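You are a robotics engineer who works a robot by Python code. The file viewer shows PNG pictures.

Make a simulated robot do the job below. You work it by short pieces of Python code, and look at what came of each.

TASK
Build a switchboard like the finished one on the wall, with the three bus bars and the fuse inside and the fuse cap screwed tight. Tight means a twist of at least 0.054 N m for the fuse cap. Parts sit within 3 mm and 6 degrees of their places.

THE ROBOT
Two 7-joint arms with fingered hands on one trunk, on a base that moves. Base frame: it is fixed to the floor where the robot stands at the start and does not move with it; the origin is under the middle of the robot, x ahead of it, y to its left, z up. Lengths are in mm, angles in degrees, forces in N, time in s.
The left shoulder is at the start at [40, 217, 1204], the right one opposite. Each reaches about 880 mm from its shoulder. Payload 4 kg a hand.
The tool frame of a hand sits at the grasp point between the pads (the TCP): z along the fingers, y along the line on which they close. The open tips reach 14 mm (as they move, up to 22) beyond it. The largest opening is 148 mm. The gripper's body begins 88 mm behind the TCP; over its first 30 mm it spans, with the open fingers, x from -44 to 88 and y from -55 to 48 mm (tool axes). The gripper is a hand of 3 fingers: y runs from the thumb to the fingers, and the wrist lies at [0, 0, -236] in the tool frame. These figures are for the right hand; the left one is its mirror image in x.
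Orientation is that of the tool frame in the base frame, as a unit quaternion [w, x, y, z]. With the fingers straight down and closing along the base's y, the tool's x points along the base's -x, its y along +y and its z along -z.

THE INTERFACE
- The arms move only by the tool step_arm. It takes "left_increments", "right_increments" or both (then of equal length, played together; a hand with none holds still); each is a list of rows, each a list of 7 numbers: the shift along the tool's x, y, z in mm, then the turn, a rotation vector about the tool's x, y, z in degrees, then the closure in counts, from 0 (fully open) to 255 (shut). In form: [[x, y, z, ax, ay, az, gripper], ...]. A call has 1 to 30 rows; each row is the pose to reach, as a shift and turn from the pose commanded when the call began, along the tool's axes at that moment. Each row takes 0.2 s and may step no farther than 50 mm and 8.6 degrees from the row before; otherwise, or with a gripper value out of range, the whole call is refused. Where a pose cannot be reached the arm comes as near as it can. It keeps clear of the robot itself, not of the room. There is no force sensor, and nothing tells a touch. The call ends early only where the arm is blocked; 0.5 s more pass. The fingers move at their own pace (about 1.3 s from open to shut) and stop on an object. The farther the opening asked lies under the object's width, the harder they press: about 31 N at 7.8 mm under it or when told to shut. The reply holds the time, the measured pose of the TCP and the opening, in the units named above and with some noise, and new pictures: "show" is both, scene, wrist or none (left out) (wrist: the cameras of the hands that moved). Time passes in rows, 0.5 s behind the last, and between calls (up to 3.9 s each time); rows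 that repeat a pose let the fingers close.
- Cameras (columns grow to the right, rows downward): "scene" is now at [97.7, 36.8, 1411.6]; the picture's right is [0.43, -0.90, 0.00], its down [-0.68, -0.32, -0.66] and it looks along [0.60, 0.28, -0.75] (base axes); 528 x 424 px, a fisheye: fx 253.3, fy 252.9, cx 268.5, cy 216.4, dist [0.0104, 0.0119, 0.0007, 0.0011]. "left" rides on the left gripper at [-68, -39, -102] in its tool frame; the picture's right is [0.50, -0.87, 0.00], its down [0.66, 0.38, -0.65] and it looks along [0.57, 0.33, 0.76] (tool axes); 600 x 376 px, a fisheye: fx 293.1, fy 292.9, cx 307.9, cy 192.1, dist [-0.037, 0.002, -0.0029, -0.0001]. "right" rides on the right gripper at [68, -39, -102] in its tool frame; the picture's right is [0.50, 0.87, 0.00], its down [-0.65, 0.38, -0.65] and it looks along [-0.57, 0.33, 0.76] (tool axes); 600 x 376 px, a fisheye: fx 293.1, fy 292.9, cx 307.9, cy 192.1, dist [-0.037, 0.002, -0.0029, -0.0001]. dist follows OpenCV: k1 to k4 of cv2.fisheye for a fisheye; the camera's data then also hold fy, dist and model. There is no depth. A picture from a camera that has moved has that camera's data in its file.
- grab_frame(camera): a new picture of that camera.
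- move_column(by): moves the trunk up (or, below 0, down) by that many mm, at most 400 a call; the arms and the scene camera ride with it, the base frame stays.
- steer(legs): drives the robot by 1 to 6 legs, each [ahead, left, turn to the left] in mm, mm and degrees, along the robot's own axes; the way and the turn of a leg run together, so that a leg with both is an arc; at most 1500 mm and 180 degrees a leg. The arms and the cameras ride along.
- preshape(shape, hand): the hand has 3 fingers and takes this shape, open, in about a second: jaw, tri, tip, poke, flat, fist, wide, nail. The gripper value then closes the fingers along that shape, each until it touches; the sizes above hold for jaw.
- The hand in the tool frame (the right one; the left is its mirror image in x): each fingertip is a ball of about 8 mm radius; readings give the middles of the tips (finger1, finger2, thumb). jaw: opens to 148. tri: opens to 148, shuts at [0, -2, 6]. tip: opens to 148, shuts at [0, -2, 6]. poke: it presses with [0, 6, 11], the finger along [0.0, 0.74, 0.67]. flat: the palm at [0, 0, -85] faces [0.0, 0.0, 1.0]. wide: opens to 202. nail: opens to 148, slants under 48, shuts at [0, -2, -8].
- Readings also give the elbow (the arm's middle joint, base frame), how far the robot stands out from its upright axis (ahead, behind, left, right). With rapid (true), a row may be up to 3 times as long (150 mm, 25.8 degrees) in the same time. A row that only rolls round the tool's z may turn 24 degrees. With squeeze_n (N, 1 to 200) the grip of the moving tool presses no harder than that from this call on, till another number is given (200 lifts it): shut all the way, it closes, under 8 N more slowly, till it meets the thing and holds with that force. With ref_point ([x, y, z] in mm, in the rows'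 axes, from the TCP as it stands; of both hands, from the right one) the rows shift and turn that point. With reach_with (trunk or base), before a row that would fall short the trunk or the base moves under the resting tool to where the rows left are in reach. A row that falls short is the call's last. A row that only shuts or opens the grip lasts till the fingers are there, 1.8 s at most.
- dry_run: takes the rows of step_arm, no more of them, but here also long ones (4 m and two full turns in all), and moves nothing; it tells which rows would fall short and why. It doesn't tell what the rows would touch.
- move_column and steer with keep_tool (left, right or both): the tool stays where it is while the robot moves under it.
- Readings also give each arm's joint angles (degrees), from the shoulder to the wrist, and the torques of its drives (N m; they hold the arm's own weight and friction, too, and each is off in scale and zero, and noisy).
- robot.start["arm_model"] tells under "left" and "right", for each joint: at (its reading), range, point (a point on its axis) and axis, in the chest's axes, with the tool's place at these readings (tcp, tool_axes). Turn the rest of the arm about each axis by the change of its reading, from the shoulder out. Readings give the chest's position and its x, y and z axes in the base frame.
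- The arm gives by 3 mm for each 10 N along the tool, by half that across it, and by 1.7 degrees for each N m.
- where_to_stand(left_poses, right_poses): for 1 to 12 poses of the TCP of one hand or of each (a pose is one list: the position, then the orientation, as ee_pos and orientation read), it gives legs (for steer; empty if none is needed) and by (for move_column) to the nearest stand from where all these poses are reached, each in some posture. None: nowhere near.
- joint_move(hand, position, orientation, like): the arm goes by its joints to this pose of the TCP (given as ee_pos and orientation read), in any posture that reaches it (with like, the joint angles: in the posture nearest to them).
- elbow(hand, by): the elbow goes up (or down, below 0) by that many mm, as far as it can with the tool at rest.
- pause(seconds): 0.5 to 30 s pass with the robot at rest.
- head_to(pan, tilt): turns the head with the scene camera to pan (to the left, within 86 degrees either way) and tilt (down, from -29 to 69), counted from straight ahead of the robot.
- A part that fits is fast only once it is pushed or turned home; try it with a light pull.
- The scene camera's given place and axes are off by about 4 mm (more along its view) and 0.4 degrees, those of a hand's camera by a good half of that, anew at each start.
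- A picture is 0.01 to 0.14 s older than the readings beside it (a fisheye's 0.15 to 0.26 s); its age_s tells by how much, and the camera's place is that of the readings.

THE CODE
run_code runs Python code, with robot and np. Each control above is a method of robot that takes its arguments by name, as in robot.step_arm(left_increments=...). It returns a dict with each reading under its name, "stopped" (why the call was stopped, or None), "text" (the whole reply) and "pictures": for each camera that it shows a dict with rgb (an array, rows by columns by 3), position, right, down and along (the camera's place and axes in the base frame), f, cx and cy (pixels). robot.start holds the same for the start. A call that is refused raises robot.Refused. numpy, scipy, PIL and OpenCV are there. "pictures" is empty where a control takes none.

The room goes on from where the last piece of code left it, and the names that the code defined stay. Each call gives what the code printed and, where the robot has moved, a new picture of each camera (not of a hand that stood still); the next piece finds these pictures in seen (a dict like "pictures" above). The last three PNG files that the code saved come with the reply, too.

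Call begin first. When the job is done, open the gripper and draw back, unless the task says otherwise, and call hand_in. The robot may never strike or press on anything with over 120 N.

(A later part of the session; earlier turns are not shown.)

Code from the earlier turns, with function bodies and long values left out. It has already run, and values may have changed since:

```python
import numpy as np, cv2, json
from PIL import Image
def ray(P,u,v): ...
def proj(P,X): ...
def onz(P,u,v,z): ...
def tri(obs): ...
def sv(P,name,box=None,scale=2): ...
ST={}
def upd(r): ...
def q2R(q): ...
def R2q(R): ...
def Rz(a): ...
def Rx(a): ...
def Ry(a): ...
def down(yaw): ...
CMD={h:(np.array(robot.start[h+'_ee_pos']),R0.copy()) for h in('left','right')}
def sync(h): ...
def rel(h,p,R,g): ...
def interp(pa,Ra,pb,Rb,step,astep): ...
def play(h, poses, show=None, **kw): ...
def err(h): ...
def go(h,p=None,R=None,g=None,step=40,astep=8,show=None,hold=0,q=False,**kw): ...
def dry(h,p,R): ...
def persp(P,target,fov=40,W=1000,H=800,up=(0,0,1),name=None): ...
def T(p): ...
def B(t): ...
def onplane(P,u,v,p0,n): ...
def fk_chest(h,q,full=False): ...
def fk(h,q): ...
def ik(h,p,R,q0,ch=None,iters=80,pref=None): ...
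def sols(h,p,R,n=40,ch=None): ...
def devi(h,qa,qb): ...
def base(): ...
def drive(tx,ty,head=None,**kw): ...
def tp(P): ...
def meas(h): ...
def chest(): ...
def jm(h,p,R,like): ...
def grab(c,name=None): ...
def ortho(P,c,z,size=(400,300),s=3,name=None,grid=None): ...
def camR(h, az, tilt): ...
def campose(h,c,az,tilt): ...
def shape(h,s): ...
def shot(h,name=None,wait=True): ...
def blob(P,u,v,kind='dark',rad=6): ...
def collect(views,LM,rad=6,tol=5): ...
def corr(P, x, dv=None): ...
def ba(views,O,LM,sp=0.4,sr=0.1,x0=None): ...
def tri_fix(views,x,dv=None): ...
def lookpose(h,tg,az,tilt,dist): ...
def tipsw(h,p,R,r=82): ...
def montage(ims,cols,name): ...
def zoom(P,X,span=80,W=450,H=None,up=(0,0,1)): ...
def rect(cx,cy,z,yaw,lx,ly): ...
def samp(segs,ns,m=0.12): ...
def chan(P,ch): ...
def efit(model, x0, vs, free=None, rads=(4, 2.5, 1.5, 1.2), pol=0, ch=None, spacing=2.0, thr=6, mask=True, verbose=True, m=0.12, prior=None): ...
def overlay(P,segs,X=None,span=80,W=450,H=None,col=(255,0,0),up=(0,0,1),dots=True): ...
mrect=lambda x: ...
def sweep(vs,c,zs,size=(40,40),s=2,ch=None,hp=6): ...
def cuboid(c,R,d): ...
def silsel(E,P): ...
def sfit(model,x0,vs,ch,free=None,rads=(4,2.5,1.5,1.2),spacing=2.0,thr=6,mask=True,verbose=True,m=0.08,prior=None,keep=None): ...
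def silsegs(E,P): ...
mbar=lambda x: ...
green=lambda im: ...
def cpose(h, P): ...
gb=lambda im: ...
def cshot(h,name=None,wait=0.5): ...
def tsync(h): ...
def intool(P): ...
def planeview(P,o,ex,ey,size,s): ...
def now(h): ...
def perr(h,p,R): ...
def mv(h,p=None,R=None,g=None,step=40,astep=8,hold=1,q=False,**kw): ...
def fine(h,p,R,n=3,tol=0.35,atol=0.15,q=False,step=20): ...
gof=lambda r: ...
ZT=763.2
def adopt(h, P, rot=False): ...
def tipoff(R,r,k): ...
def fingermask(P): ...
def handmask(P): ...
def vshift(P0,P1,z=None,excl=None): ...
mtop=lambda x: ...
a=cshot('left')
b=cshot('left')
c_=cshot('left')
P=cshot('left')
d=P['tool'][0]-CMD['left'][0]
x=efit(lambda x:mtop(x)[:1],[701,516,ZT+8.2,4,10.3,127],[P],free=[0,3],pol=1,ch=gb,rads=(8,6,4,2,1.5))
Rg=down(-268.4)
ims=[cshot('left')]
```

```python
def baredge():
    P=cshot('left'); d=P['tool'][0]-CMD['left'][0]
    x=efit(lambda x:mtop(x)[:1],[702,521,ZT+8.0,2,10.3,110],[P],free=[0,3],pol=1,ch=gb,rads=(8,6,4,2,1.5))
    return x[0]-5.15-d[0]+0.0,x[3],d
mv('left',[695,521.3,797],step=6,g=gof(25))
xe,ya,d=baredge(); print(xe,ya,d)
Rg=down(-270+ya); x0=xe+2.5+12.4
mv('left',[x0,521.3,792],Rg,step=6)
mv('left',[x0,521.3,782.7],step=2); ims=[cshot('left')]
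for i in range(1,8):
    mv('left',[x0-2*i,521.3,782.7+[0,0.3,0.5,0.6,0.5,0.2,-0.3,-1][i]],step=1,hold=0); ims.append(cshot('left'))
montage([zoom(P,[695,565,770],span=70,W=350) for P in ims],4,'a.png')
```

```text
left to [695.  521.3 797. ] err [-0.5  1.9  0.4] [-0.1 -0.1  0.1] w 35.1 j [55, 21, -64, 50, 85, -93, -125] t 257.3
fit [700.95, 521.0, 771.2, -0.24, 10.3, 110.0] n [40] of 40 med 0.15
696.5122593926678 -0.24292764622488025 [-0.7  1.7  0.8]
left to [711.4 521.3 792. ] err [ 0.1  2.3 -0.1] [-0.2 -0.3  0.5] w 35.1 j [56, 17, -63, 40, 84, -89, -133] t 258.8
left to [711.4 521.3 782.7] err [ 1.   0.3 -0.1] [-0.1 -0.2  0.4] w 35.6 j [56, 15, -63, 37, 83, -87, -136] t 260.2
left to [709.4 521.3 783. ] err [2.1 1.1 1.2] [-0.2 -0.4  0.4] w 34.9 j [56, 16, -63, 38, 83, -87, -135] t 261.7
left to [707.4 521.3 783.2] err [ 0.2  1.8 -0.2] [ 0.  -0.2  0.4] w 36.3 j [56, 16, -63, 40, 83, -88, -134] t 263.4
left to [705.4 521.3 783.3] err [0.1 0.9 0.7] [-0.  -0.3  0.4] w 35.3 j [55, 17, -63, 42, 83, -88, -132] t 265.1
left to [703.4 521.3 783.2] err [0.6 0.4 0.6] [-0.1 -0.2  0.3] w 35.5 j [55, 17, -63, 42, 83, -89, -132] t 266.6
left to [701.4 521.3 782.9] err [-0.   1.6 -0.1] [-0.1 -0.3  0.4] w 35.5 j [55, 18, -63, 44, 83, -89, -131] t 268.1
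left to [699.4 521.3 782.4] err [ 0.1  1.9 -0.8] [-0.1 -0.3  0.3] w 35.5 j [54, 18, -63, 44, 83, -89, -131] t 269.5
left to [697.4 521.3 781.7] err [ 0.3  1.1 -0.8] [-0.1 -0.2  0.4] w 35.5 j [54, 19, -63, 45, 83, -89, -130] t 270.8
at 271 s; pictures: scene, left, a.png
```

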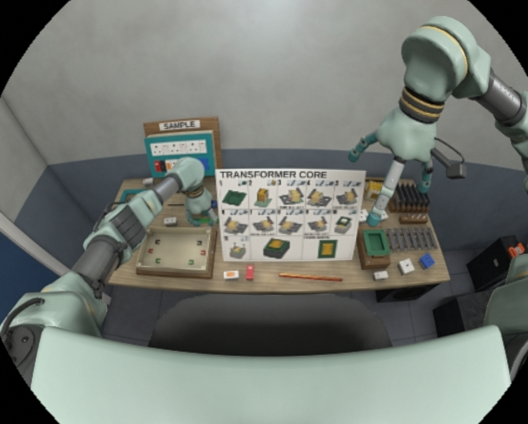

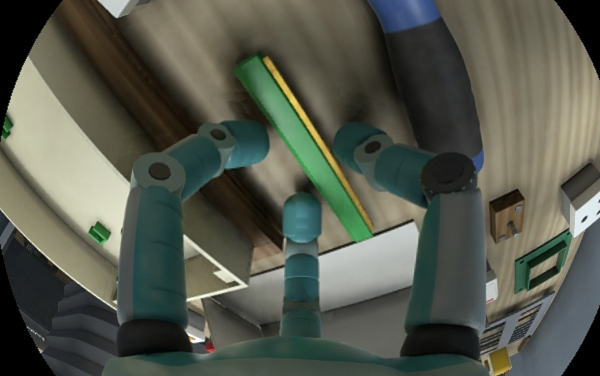

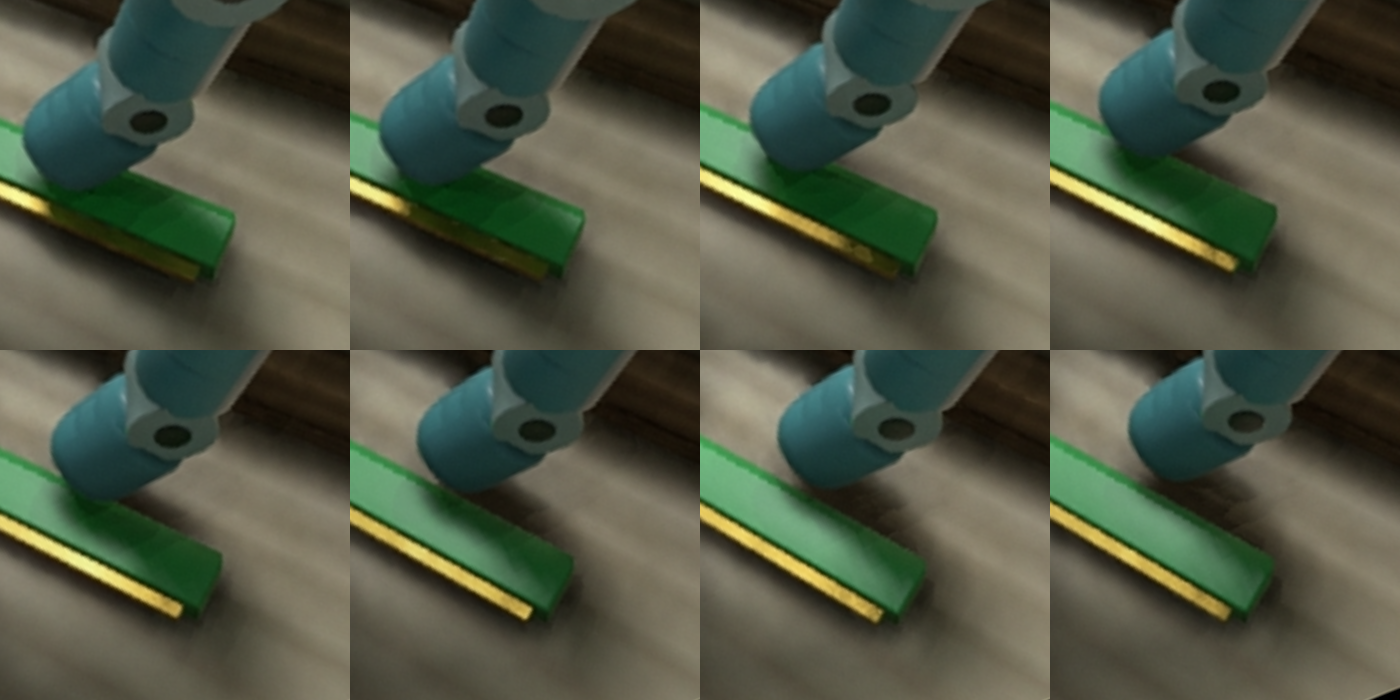

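```python
mv('left',[697,521.3,795],step=6)
xe,ya,d=baredge(); print(xe,ya,d)
Rg=down(-270+ya); x0=xe+2.5+12.4
mv('left',[x0,521.3,792],Rg,step=6)
mv('left',[x0,521.3,780.2],step=2); ims=[cshot('left')]
for i in range(1,8):
    mv('left',[x0-2*i,521.3,780.2+[0,0.2,0.3,0.3,0.2,0.0,-0.3,-1][i]],step=1,hold=0); ims.append(cshot('left'))
montage([zoom(P,[695,565,770],span=70,W=350) for P in ims],4,'a.png')
```

```text
left to [697.  521.3 795. ] err [-0.6  0.1  0.5] [-0.1 -0.3  0.3] w 35.5 j [54, 20, -63, 50, 84, -92, -127] t 272.2
fit [701.14, 521.0, 771.2, -0.28, 10.3, 110.0] n [40] of 40 med 0.14
696.5746197324492 -0.27848819770481825 [-0.6  0.1  0.4]
left to [711.5 521.3 792. ] err [ 0.1  1.2 -0.4] [-0.1 -0.1  0.4] w 35.5 j [56, 16, -63, 40, 83, -90, -133] t 274.0
left to [711.5 521.3 780.2] err [ 2.1 -0.1  3.1] [-0.1  0.   0.4] w 36.1 j [57, 14, -62, 34, 82, -87, -137] t 275.8
left to [709.5 521.3 780.4] err [ 2.  -0.5  2.8] [ 0.  -0.2  0.4] w 35.1 j [56, 15, -62, 36, 82, -87, -136] t 277.2
left to [707.5 521.3 780.5] err [0.9 0.2 2.9] [-0.2 -0.2  0.4] w 35.1 j [56, 16, -62, 38, 82, -88, -134] t 278.8
left to [705.5 521.3 780.5] err [2.  0.3 2.2] [-0.2 -0.2  0.3] w 35.3 j [56, 16, -63, 40, 82, -88, -134] t 280.1
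left to [703.5 521.3 780.4] err [2.2 0.6 3.3] [-0.3 -0.3  0.3] w 35.6 j [55, 17, -63, 41, 82, -88, -133] t 281.4
left to [701.5 521.3 780.2] err [ 1.4 -0.3  3.8] [-0.3 -0.2  0.4] w 35.5 j [55, 17, -63, 42, 83, -89, -132] t 283.2
left to [699.5 521.3 779.9] err [ 1.9  0.2 -0.4] [-0.2 -0.2  0.4] w 34.9 j [54, 18, -63, 43, 82, -89, -132] t 284.5
left to [697.5 521.3 779.2] err [0.5 0.8 1.4] [-0.2 -0.   0.3] w 34.9 j [54, 18, -63, 44, 82, -89, -131] t 286.1
at 287 s; pictures: scene, a.png
```

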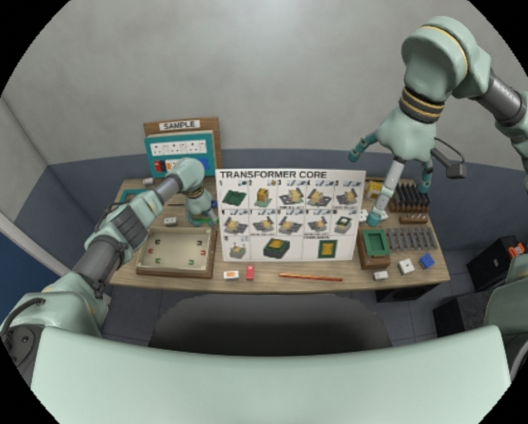

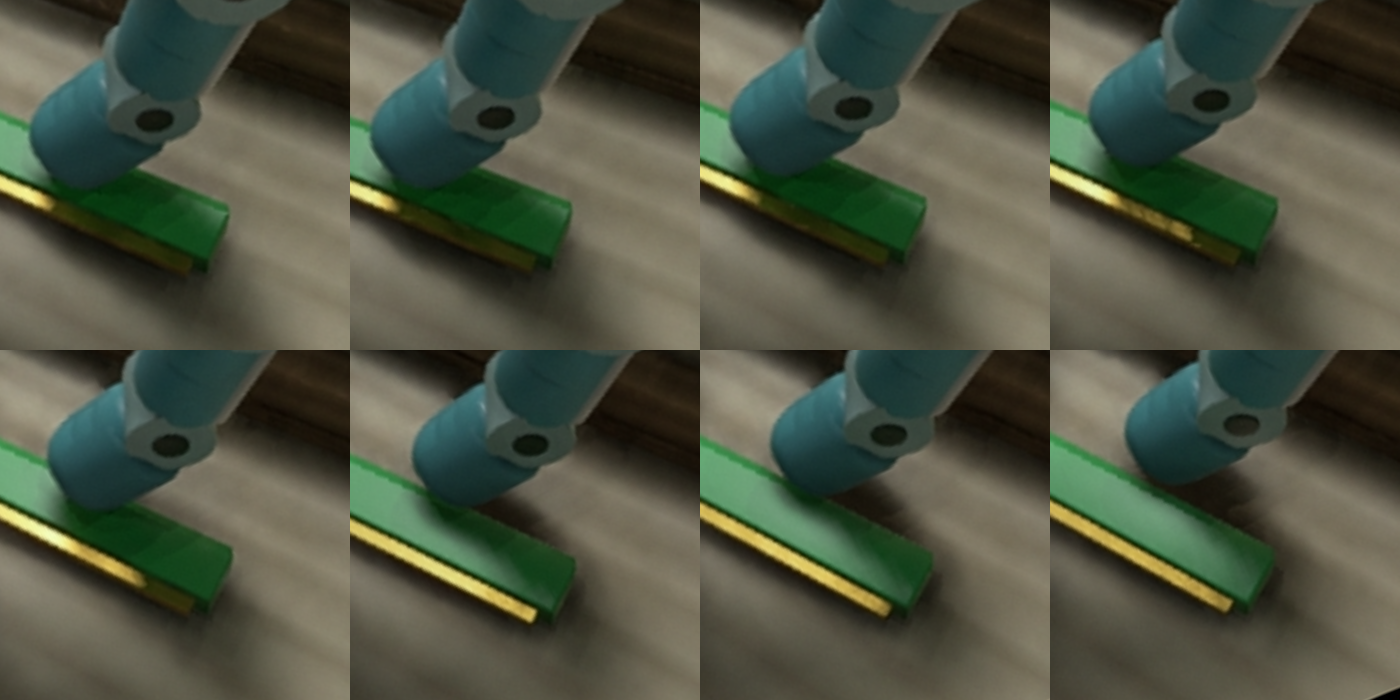

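```python
TIPZ=12.0
mv('left',[697,521.3,792],step=5,g=gof(25))
xe,ya,d=baredge(); print(xe,ya,d)
Rg=down(-270+ya)
mv('left',[xe+6.7-4.5,520,785],Rg,step=6)
mv('left',[xe+6.7-4.5,520,775.3],step=3)
mv('left',g=255,squeeze_n=8,hold=4); print(ST['left_fingertips'])
a=cshot('left')
mv('left',CMD['left'][0]+[0,0,25],step=5); print(ST['left_fingertips'])
b=cshot('left')
montage([zoom(P,P['tool'][0]-[0,0,8],span=150,W=650) for P in(a,b)],2,'a.png')
```

```text
left to [697.  521.3 792. ] err [-0.3  1.5  1.6] [-0.1 -0.1  0.5] w 34.9 j [54, 20, -63, 48, 84, -92, -128] t 287.6
fit [700.97, 521.0, 771.2, 0.94, 10.3, 110.0] n [40] of 40 med 0.15
696.0683270736293 0.9414997722816206 [-0.2  1.3  1.5]
left to [698.3 520.  785. ] err [1.1 0.3 1.2] [-0.1 -0.   0.3] w 34.9 j [54, 18, -63, 46, 83, -90, -128] t 289.0
left to [698.3 520.  775.3] err [1.  1.2 0.8] [-0.1 -0.   0.1] w 35.0 j [54, 17, -63, 42, 82, -88, -131] t 290.2
left to [698.3 520.  775.3] err [ 1.6 -0.4  1.8] [-0.1 -0.   0.3] w 12.7 j [54, 17, -63, 42, 82, -88, -131] t 292.2
[[-5.4, 4.2, 5.2], [5.3, 4.0, 4.5], [-0.2, -20.0, 6.6]]
left to [698.3 520.  800.3] err [-0.3  1.7  0.2] [-0.2  0.   0.3] w 8.6 j [55, 20, -65, 50, 86, -92, -125] t 294.1
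[[-6.2, 1.7, 4.8], [5.9, 3.3, 4.8], [-0.1, -15.1, 5.2]]
at 295 s; pictures: scene, left, a.png
```

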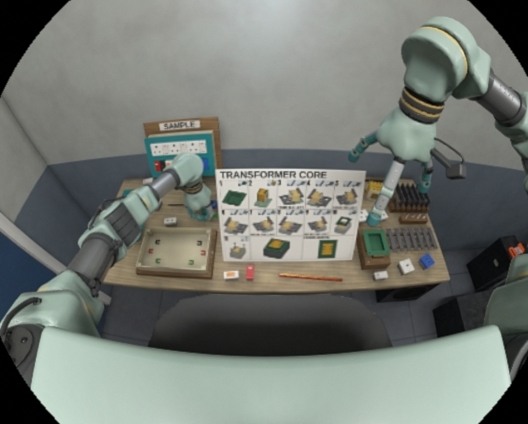

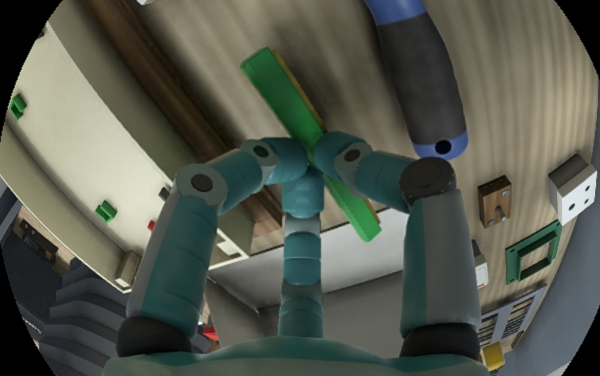

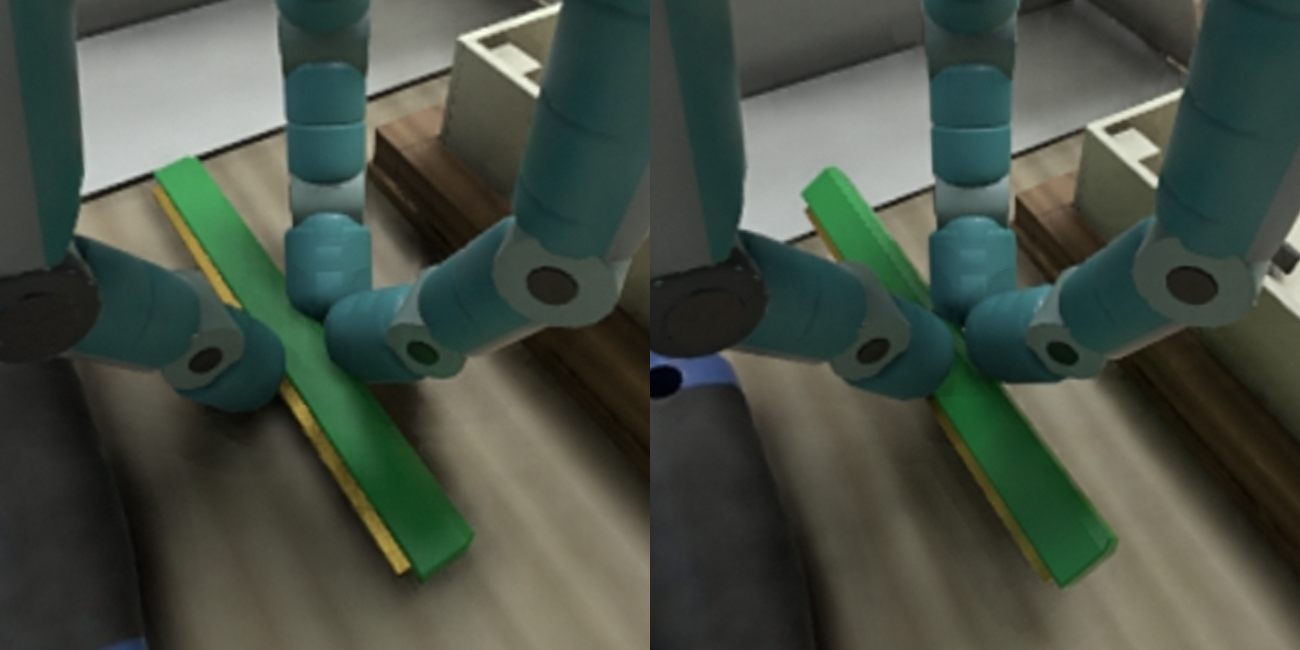

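```python
mv('left',[700,560,850],step=12)
mv('left',[600,680,850],down(-180),step=15,astep=6)
mv('left',[480,800,830],down(-90),step=15,astep=6); print(ST['left_fingertips'])
b=cshot('left')
Q=intool(b)
mb2=lambda x: cuboid(x[:3],Rz(x[3])@Ry(x[4])@Rx(x[5]),[127,12,8])
for r0 in(-40,0,40):
    x=sfit(mb2,[0,-7,8,0,0,r0],[Q],green,rads=(8,6,4,2.5,1.5),prior=[.02,.1,.3,.05,.1,.02])
Image.fromarray(zoom(b,b['tool'][0]-[0,0,8],span=170,W=900)).save('a.png')
```

```text
left to [700. 560. 850.] err [-0.2 -0.  -0.4] [-0.1  0.   0.2] w 8.7 j [58, 27, -63, 58, 91, -100, -122] t 297.0
left to [600. 680. 850.] err [ 0.3  0.7 -2.6] [-0.2  0.   0.1] w 9.2 j [48, 51, -62, 82, 95, -96, -33] t 301.4
left to [480. 800. 830.] err [-2.3  1.2 -1.3] [-0.4 -0.1  0. ] w 9.2 j [33, 72, -61, 91, 94, -76, 41] t 304.8
[[-6.2, 1.7, 4.8], [5.9, 3.3, 4.8], [-0.1, -15.1, 5.2]]
sfit [2.12, -10.22, 8.69, 0.23, -1.58, -22.98] n [(65, 98)] med 0.05
sfit [7.87, -9.5, 12.51, 0.23, -1.54, -5.19] n [(71, 100)] med 0.05
sfit [-0.51, -10.34, 8.25, 0.22, -1.61, 44.72] n [(61, 100)] med 0.05
at 305 s; pictures: scene, left, a.png
```

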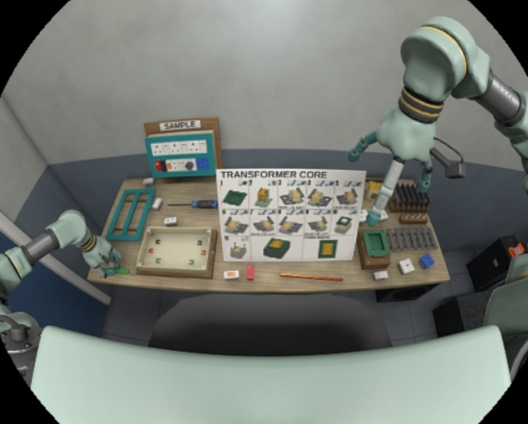

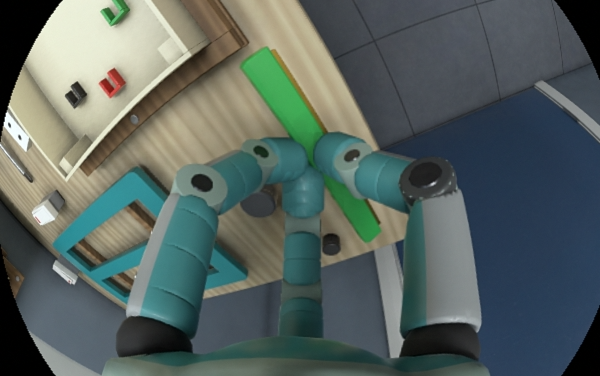

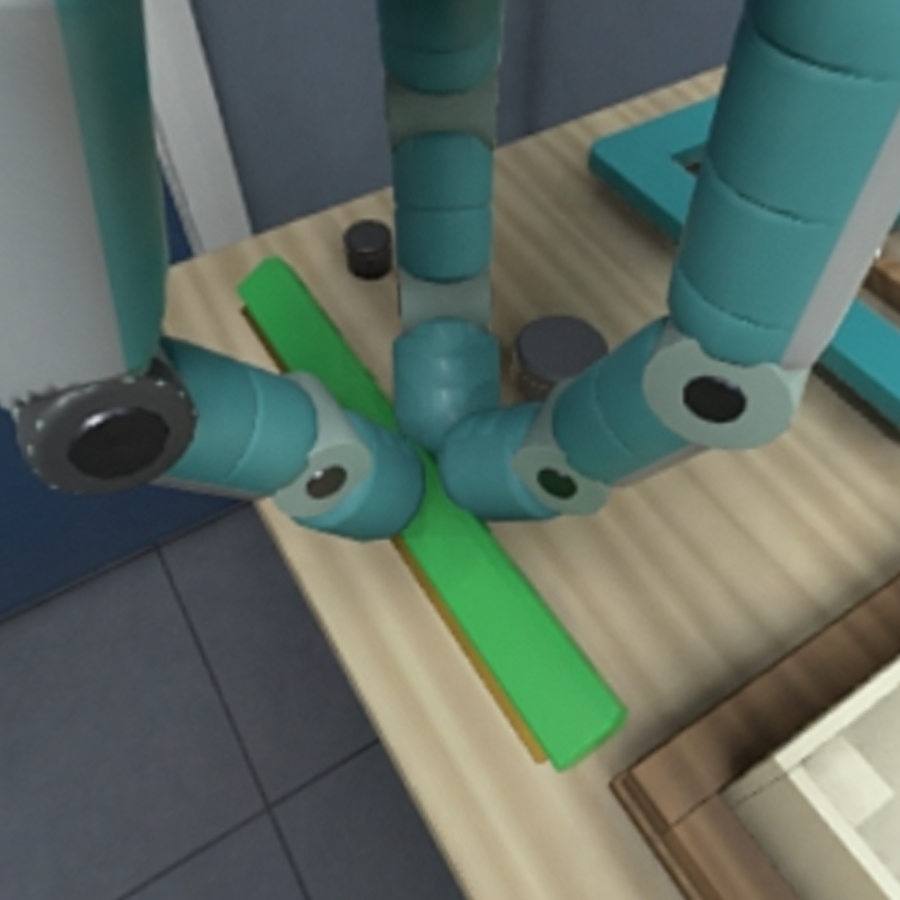

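```python
mv('left',[482,818,790],step=10)
mv('left',[482,818,777],step=2)
mv('left',g=gof(27),hold=3)
mv('left',[482,818,830],step=10,g=gof(27))
mv('left',g=0,hold=2,q=True)
A1=cshot('left'); mv('left',[482,818,840],down(-130)); A2=cshot('left')
x=sfit(mbar,[474,818,763.2,0,12,127,8],[A1,A2],green,rads=(10,8,6,4,2.5,1.5),free=[0,1,3,4,6])
montage([overlay(P,silsegs(mbar(x),P),span=170,W=650) for P in(A1,A2)],2,'a.png'); xg3=x
```

```text
left to [482. 818. 790.] err [-2.1  0.8 -0.4] [-0.4  0.   0. ] w 9.2 j [30, 68, -61, 82, 93, -71, 33] t 306.6
left to [482. 818. 777.] err [-0.7  0.9  1.7] [-0.2 -0.   0.1] w 9.6 j [30, 67, -61, 80, 92, -70, 32] t 308.3
left to [482. 818. 777.] err [-1.9  0.8 -2.3] [-0.2  0.   0.1] w 38.6 j [30, 66, -61, 80, 92, -69, 31] t 309.9
left to [482. 818. 830.] err [-1.8  1.8 -2. ] [-0.3 -0.1  0.1] w 38.6 j [32, 72, -60, 88, 96, -75, 36] t 311.7
left to [482. 818. 840.] err [-2.6  1.1 -1.6] [-0.1  0.2  0. ] w 146.7 j [32, 73, -59, 89, 96, -77, -3] t 315.4
sfit [476.47, 824.44, 763.2, 0.26, 14.19, 127.0, -3.81] n [(84, 102), (95, 102)] med 0.16
at 316 s; pictures: scene, left, a.png
```

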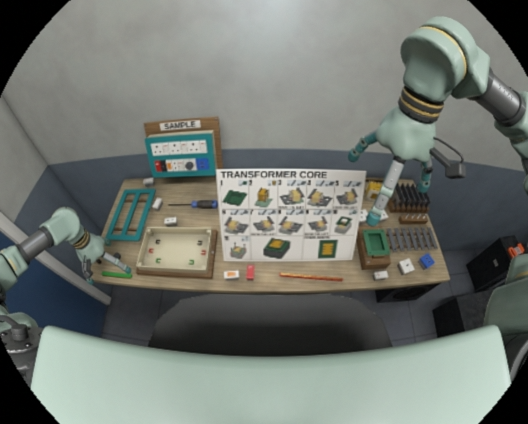

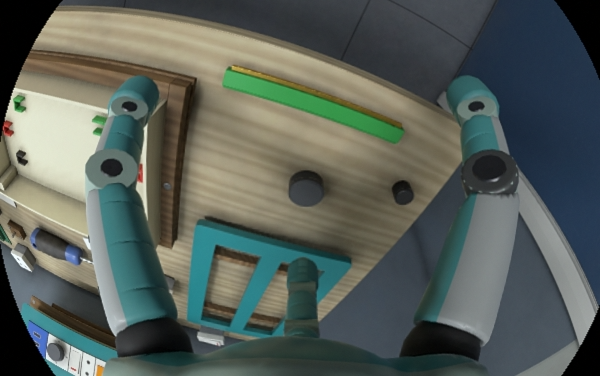

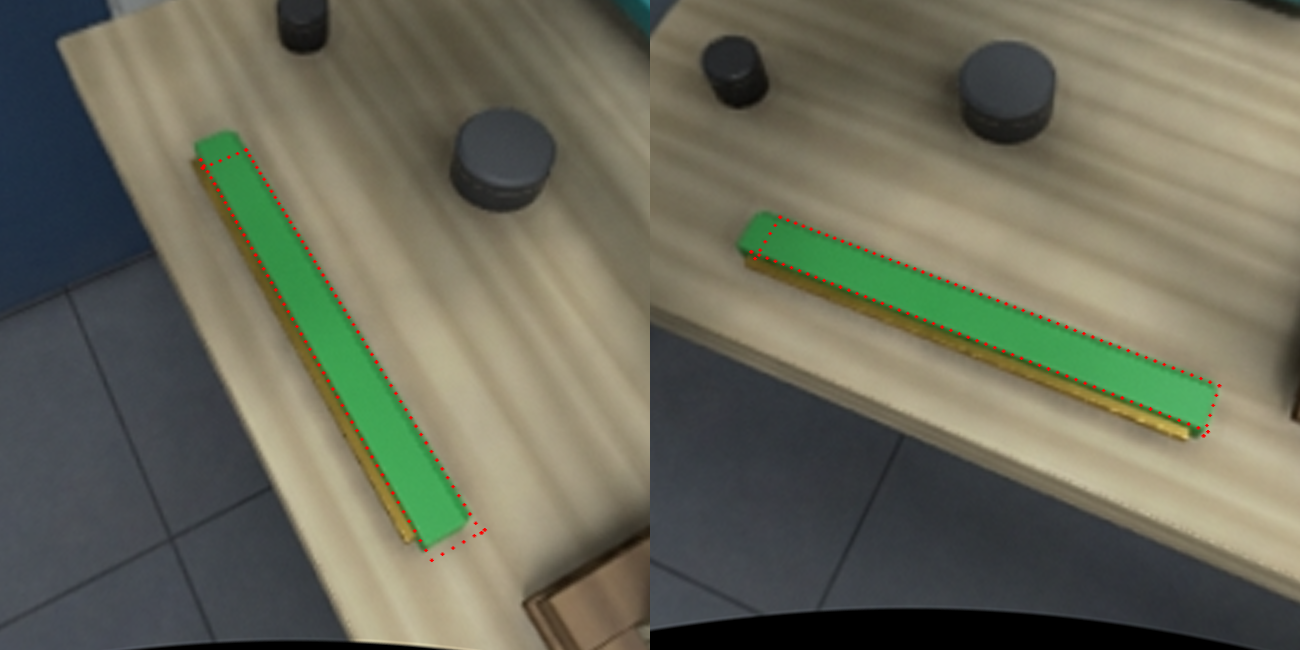

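```python
x=efit(mrect,[472,824,771.2,0.3,11.5,126],[A1,A2],pol=1,ch=green,rads=(6,4,2,1.5),free=[0,1,3,4,5])
xgt=x
Rk=Ry(-12)@down(-270+x[3]); to=tipoff(Rk,82,'th'); print(to,tipoff(Rk,82,'f1'),tipoff(Rk,82,'f2'))
pb=np.array([x[0]+x[4]/2-1.5,x[1],ZT+13.7])
mv('left',[420,824,880],down(-200))
mv('left',pb-to+[0,0,60],Rk)
mv('left',pb-to+[0,0,12],Rk,step=12)
P=cshot('left'); d=P['tool'][0]-CMD['left'][0]
x2_=efit(mrect,x,[P],pol=1,ch=green,rads=(6,4,2,1.5),free=[0,3]); print(d,P['tips'])
Image.fromarray(overlay(P,mrect(x2_),span=170,W=800)).save('a.png')
```

```text
fit [473.18, 825.46, 771.2, 0.28, 14.42, 124.61] n [50, 50] of 90 med 0.04
[81.5  0.4 11.2] [-39.2  70.8 -14.5] [-38.5 -71.2 -14.3]
left to [420. 824. 880.] err [-1.8 -0.8 -3.3] [-0.4  0.   0.1] w 146.7 j [25, 86, -58, 103, 96, -70, -70] t 318.1
left to [397.4 825.1 825.7] err [-0.6  0.3 -2. ] [-0.2  0.2  0.1] w 146.7 j [14, 88, -64, 105, 69, -38, -136] t 320.5
left to [397.4 825.1 777.7] err [-2.1 -0.8 -2.1] [-0.3  0.   0.3] w 146.7 j [13, 81, -65, 98, 66, -35, -137] t 321.7
fit [473.77, 825.46, 771.2, 0.25, 14.42, 124.61] n [32] of 94 med 0.1
[-2.1 -1.1 -1.9] [[-71.   40.9   5.8]
 [ 71.2  40.8   6.1]
 [ -0.4 -81.9   6.3]]
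at 322 s; pictures: scene, left, a.png
```

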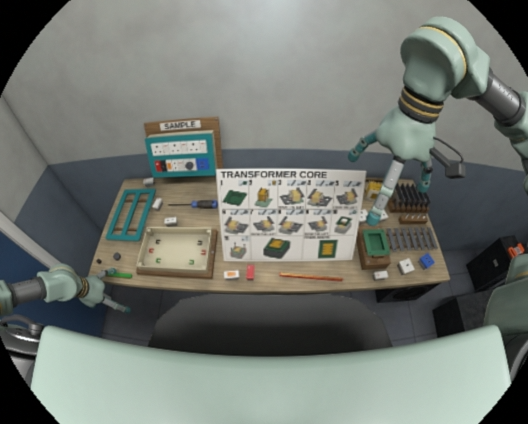

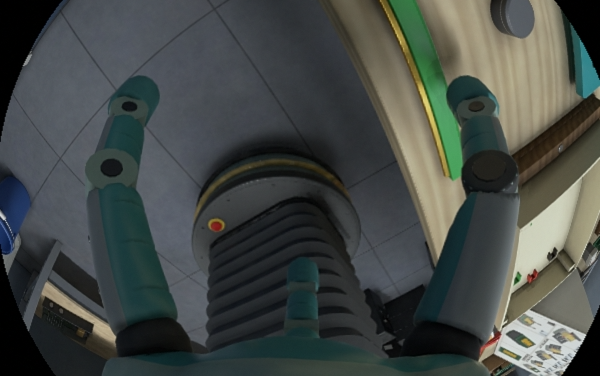

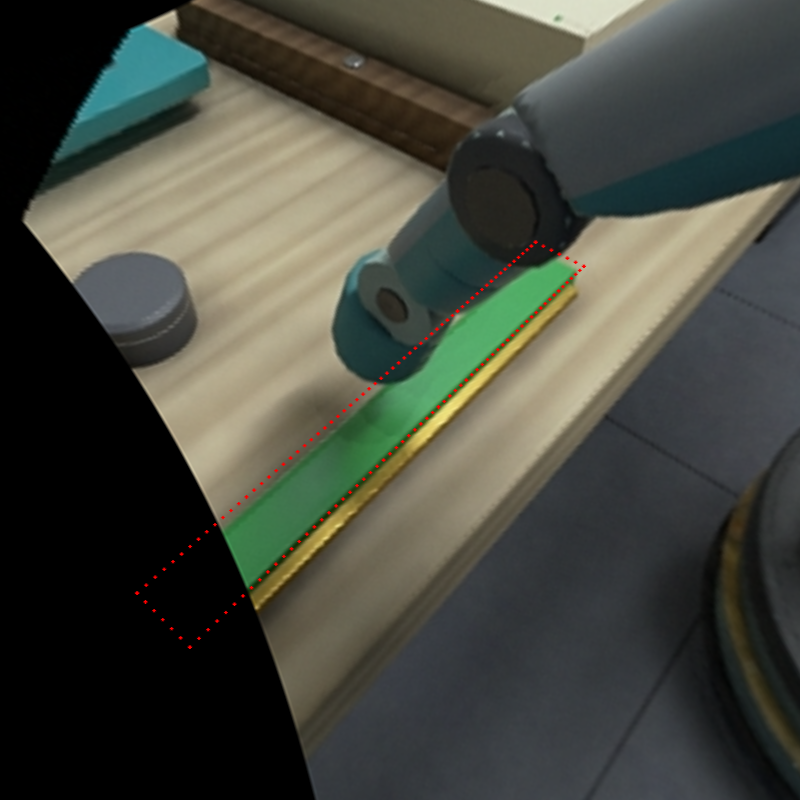

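```python
far=lambda x:[rect(*x[:6])[3]]
for Q in (A1,A2,P):
    x2_=efit(far,[473.2,825.4,771.2,0.3,12,124],[Q],pol=1,ch=green,rads=(6,4,2,1.5),free=[0,3],mask=False)
xe=x2_[0]+6; print(xe)
adopt('left',P)
pb=np.array([xe-2.0,825,ZT+13.7])
mv('left',pb-to+[0,0,4],Rk,step=4)
mv('left',pb-to+[0,0,-2.5],Rk,step=2); ims=[cshot('left')]
for i in range(1,8):
    mv('left',pb-to+[2*i,0,-2.5+[0,0.2,0.2,0.0,-0.3,-0.7,-1.3,-2][i]],step=1,hold=0); ims.append(cshot('left')); print(ST['left_fingertips'][2])
montage([zoom(P,[478,800,770],span=100,W=350) for P in ims],4,'a.png')
```

```text
fit [474.4, 825.4, 771.2, 0.24, 12.0, 124.0] n [40] of 40 med 0.02
fit [472.34, 825.4, 771.2, 0.31, 12.0, 124.0] n [40] of 40 med 0.04
fit [472.82, 825.4, 771.2, -0.12, 12.0, 124.0] n [30] of 40 med 0.21
478.81984557704294
left to [395.4 824.6 769.7] err [-0.4 -0.8 -0.7] [-0.2  0.2  0.2] w 146.7 j [12, 80, -65, 97, 66, -35, -138] t 322.9
left to [395.4 824.6 763.2] err [ 2.   0.8 -1.3] [-0.2 -0.1  0.2] w 146.7 j [12, 80, -66, 96, 65, -34, -138] t 324.2
left to [397.4 824.6 763.4] err [0.3 0.3 0. ] [-0.3 -0.   0.3] w 146.5 j [12, 80, -65, 96, 65, -34, -138] t 325.6
[-0.7, -82.3, 6.1]
left to [399.4 824.6 763.4] err [1.1 0.6 0.1] [-0.2 -0.1  0.2] w 147.5 j [13, 79, -65, 95, 66, -35, -139] t 327.0
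[-0.4, -82.5, 4.8]
left to [401.4 824.6 763.2] err [ 0.6 -0.8 -0. ] [-0.3 -0.2  0.3] w 147.5 j [13, 79, -65, 95, 66, -35, -138] t 329.2
[0.4, -81.3, 5.8]
left to [403.4 824.6 762.9] err [0.3 0.9 1.3] [-0.2 -0.1  0.1] w 147.1 j [13, 79, -65, 95, 67, -35, -139] t 330.9
[0.4, -81.3, 5.8]
left to [405.4 824.6 762.5] err [0.3 1.7 0.4] [-0.2 -0.2  0.3] w 147.1 j [14, 78, -65, 94, 67, -35, -139] t 332.5
[0.4, -81.3, 5.8]
left to [407.4 824.6 761.9] err [0.5 1.1 1.3] [-0.2 -0.1  0.2] w 147.0 j [14, 78, -65, 94, 67, -36, -140] t 333.8
[-0.4, -80.8, 5.5]
left to [409.4 824.6 761.2] err [ 0.8 -0.1  0.2] [-0.2 -0.1  0.2] w 147.0 j [14, 78, -65, 94, 68, -36, -140] t 335.3
[-0.4, -80.8, 5.5]
at 336 s; pictures: scene, left, a.png
```

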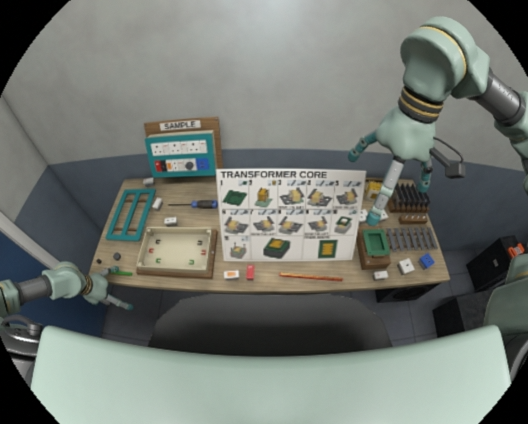

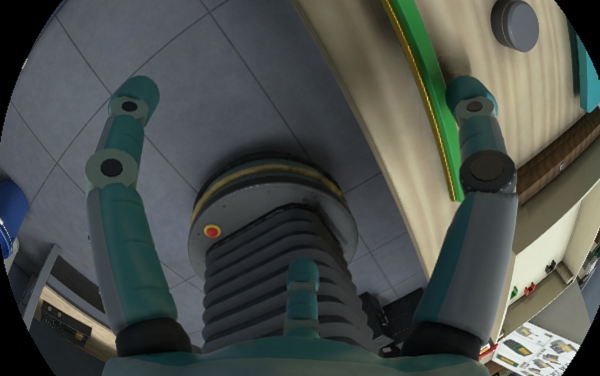

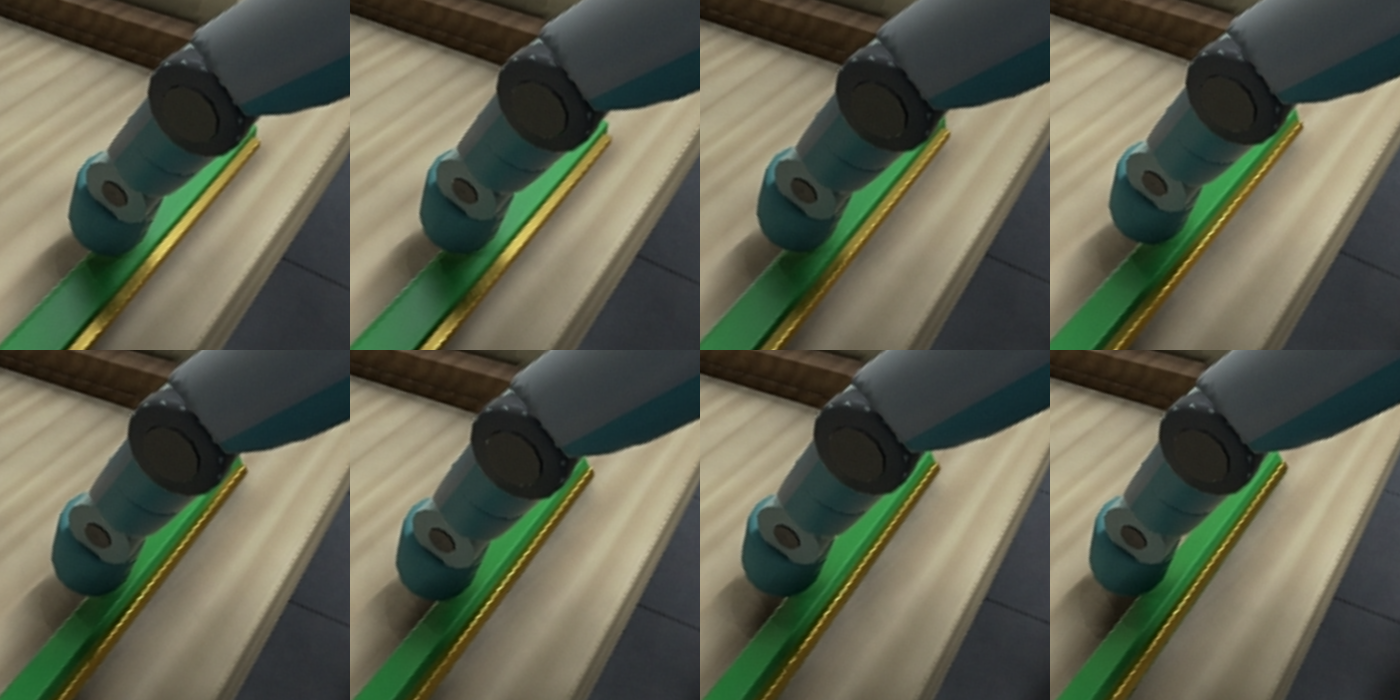

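```python
brass=lambda im: (im[...,0]-im[...,2])-0.5*(im[...,1]-im[...,0])
montage([zoom(P,[472,850,770],span=60,W=450) for P in (ims[0],ims[2],ims[3],ims[4],ims[5],ims[7])],3,'a.png')
def prof(P,y0,y1):
    # profile across the bar, on the plane z=ZT
    im=ortho(P,(478,(y0+y1)/2),ZT,(y1-y0,60),8); return im
montage([prof(P,850,865) for P in ims],8,'b.png')
```

```text
at 336 s; pictures: a.png, b.png
```

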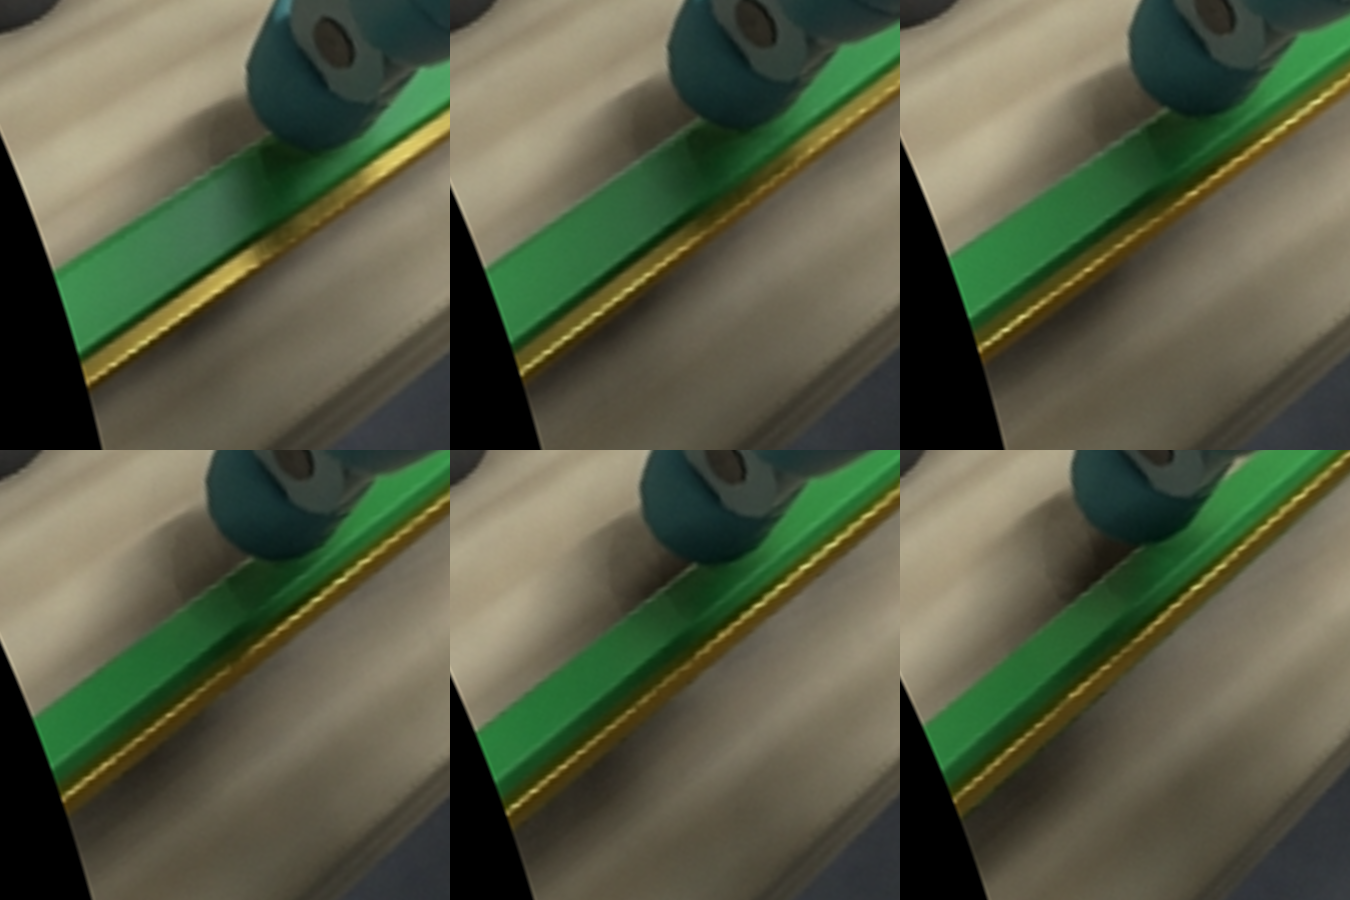

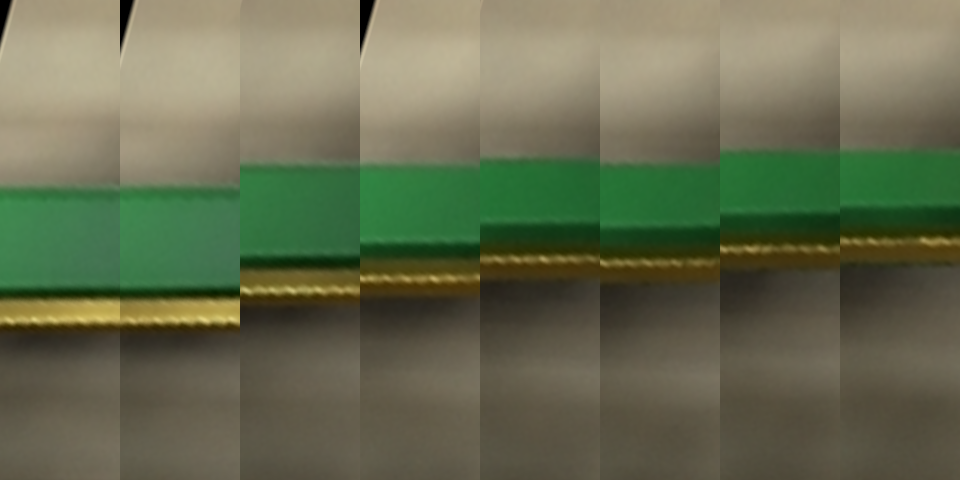

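```python
def rotabout(p,R,c,Rd): return np.array(c)+Rd@(p-np.array(c)),Rd@R
p0,R0_=CMD['left']; ims=[]
for a in(5,10,15,20,25,30):
    p,R=rotabout(p0,R0_,[479,825,ZT],Ry(a)); bz=(p+tipoff(R,82,'th'))[2]-ZT
    if bz<5: p=p+[0,0,5-bz]
    mv('left',p,R,astep=2.5,step=5,hold=0); ims.append(cshot('left')); print(bz)
montage([zoom(P,[475,810,770],span=80,W=450) for P in ims],3,'a.png')
```

```text
left to [409.5 824.6 767.3] err [ 0.6  0.3 -0.2] [-0.2 -0.1  0.3] w 147.1 j [18, 77, -66, 93, 77, -44, -144] t 336.7
8.134823802014353
left to [410.1 824.6 773.3] err [-0.4 -0.3  0. ] [-0.3 -0.3  0.3] w 147.5 j [21, 76, -66, 92, 85, -54, -145] t 338.2
7.0077366829543735
left to [411.2 824.6 779.3] err [ 0.8 -0.  -0.7] [-0.3 -0.2  0.3] w 147.5 j [27, 75, -69, 89, 91, -62, -146] t 339.6
5.82731645634999
left to [412.9 824.6 785.6] err [ 1.3  0.2 -0.8] [-0.3  0.1  0.2] w 147.5 j [31, 73, -69, 86, 97, -72, -145] t 340.9
4.602546832882922
left to [415.1 824.6 792.5] err [0.3 0.1 0.4] [-0.3 -0.1  0.2] w 145.8 j [34, 70, -69, 83, 102, -81, -144] t 342.3
3.3427490489237925
left to [417.7 824.6 799.2] err [ 1.7  0.5 -0.4] [-0.4 -0.3  0.3] w 145.7 j [38, 68, -70, 78, 107, -89, -143] t 343.7
2.0575109262954356
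at 344 s; pictures: scene, left, a.png
```

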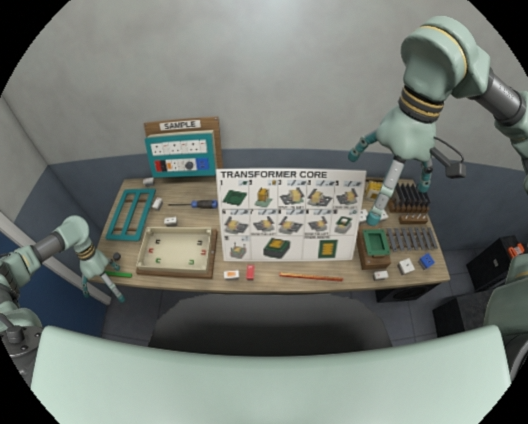

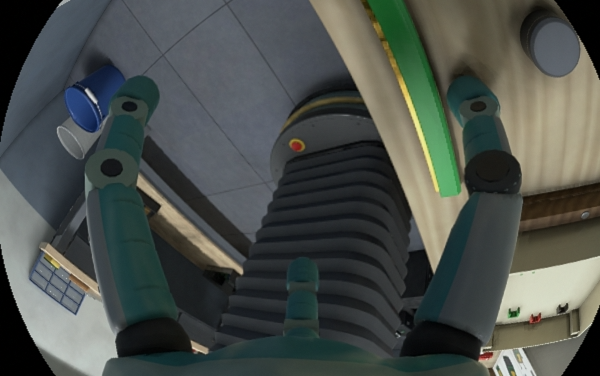

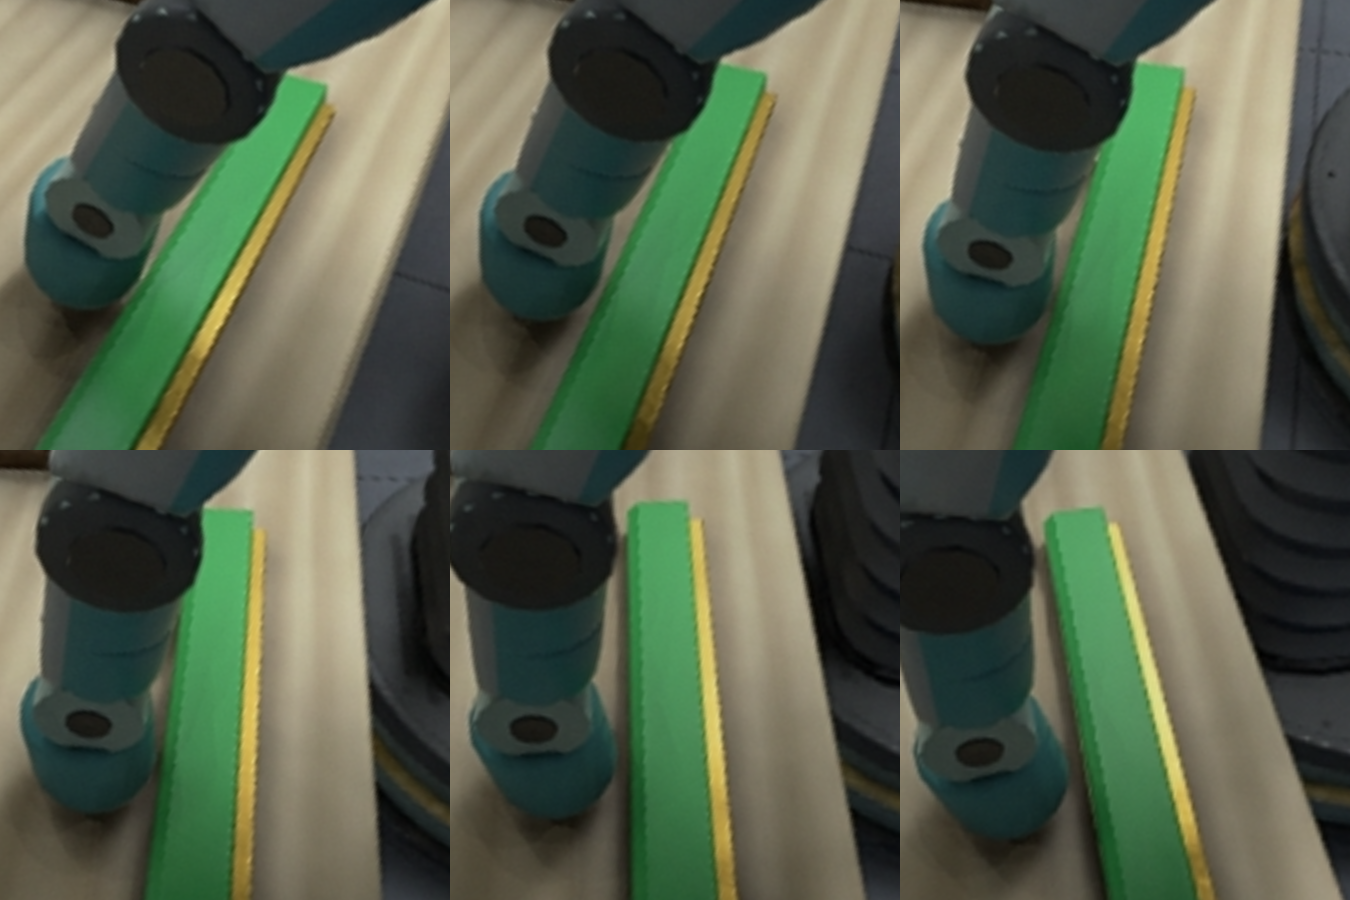

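```python
mv('left',CMD['left'][0]+[0,0,60],step=15)
mv('left',[470,830,860],down(-200))
A1=cshot('left','e1'); mv('left',[480,830,860],down(-110)); A2=cshot('left','e2')
montage([ortho(A2,(490,850),ZT,(260,170),4.5,grid=20)],1,'a.png')
def horiz(az,tilt=90): return Rz(az)@Ry(-tilt)@down(-90)
for nm,p,R in [('front',[413,775,770],horiz(-55)),('left',[470,975,770],horiz(0)),('left',[470,975,770],horiz(-20))]:
    for dz in(0,-150,-250):
        c,Rc=chest(); s=sols('left',p,R,25,ch=(c+[0,0,dz],Rc)); print(nm,dz,[(round(a),q.round().tolist(),e.round().tolist()) for a,q,e in s[:2]])
```

```text
left to [417.7 824.6 859.2] err [ 0.3 -2.   0. ] [-0.3 -0.   0.2] w 145.7 j [42, 74, -69, 88, 112, -98, -137] t 345.4
left to [470. 830. 860.] err [ 0.1  1.3 -1.3] [-0.6 -0.2  0.2] w 145.7 j [39, 78, -68, 92, 99, -74, -74] t 347.5
left to [480. 830. 860.] err [ 0.4  2.8 -1.1] [-0.3 -0.2  0.3] w 145.7 j [44, 76, -72, 90, 100, -74, 15] t 350.9
front 0 []
front -150 [(49, [-14.0, 58.0, -13.0, 51.0, -45.0, 110.0, 14.0], [125.0, 823.0, 954.0]), (49, [-14.0, 50.0, 9.0, 51.0, -68.0, 115.0, 22.0], [115.0, 798.0, 921.0])]
front -250 [(48, [16.0, 87.0, -80.0, 75.0, -116.0, -104.0, -119.0], [163.0, 879.0, 1008.0]), (44, [37.0, 87.0, -103.0, 75.0, -0.0, 105.0, -6.0], [168.0, 879.0, 1011.0])]
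left 0 []
left -150 [(50, [-4.0, 31.0, 61.0, 52.0, -90.0, 80.0, 55.0], [139.0, 726.0, 852.0]), (46, [7.0, 27.0, 80.0, 52.0, 118.0, -96.0, -70.0], [188.0, 710.0, 845.0])]
left -250 [(58, [-8.0, 89.0, -64.0, 76.0, 61.0, 86.0, -11.0], [153.0, 881.0, 1020.0]), (58, [4.0, 89.0, -76.0, 76.0, 61.0, 86.0, -11.0], [154.0, 881.0, 1020.0])]
left 0 []
left -150 []
left -250 [(43, [4.0, 79.0, -66.0, 45.0, 24.0, 100.0, 11.0], [163.0, 870.0, 961.0]), (43, [12.0, 80.0, -78.0, 45.0, 27.0, 102.0, 9.0], [170.0, 870.0, 964.0])]
at 351 s; pictures: scene, left, a.png
```

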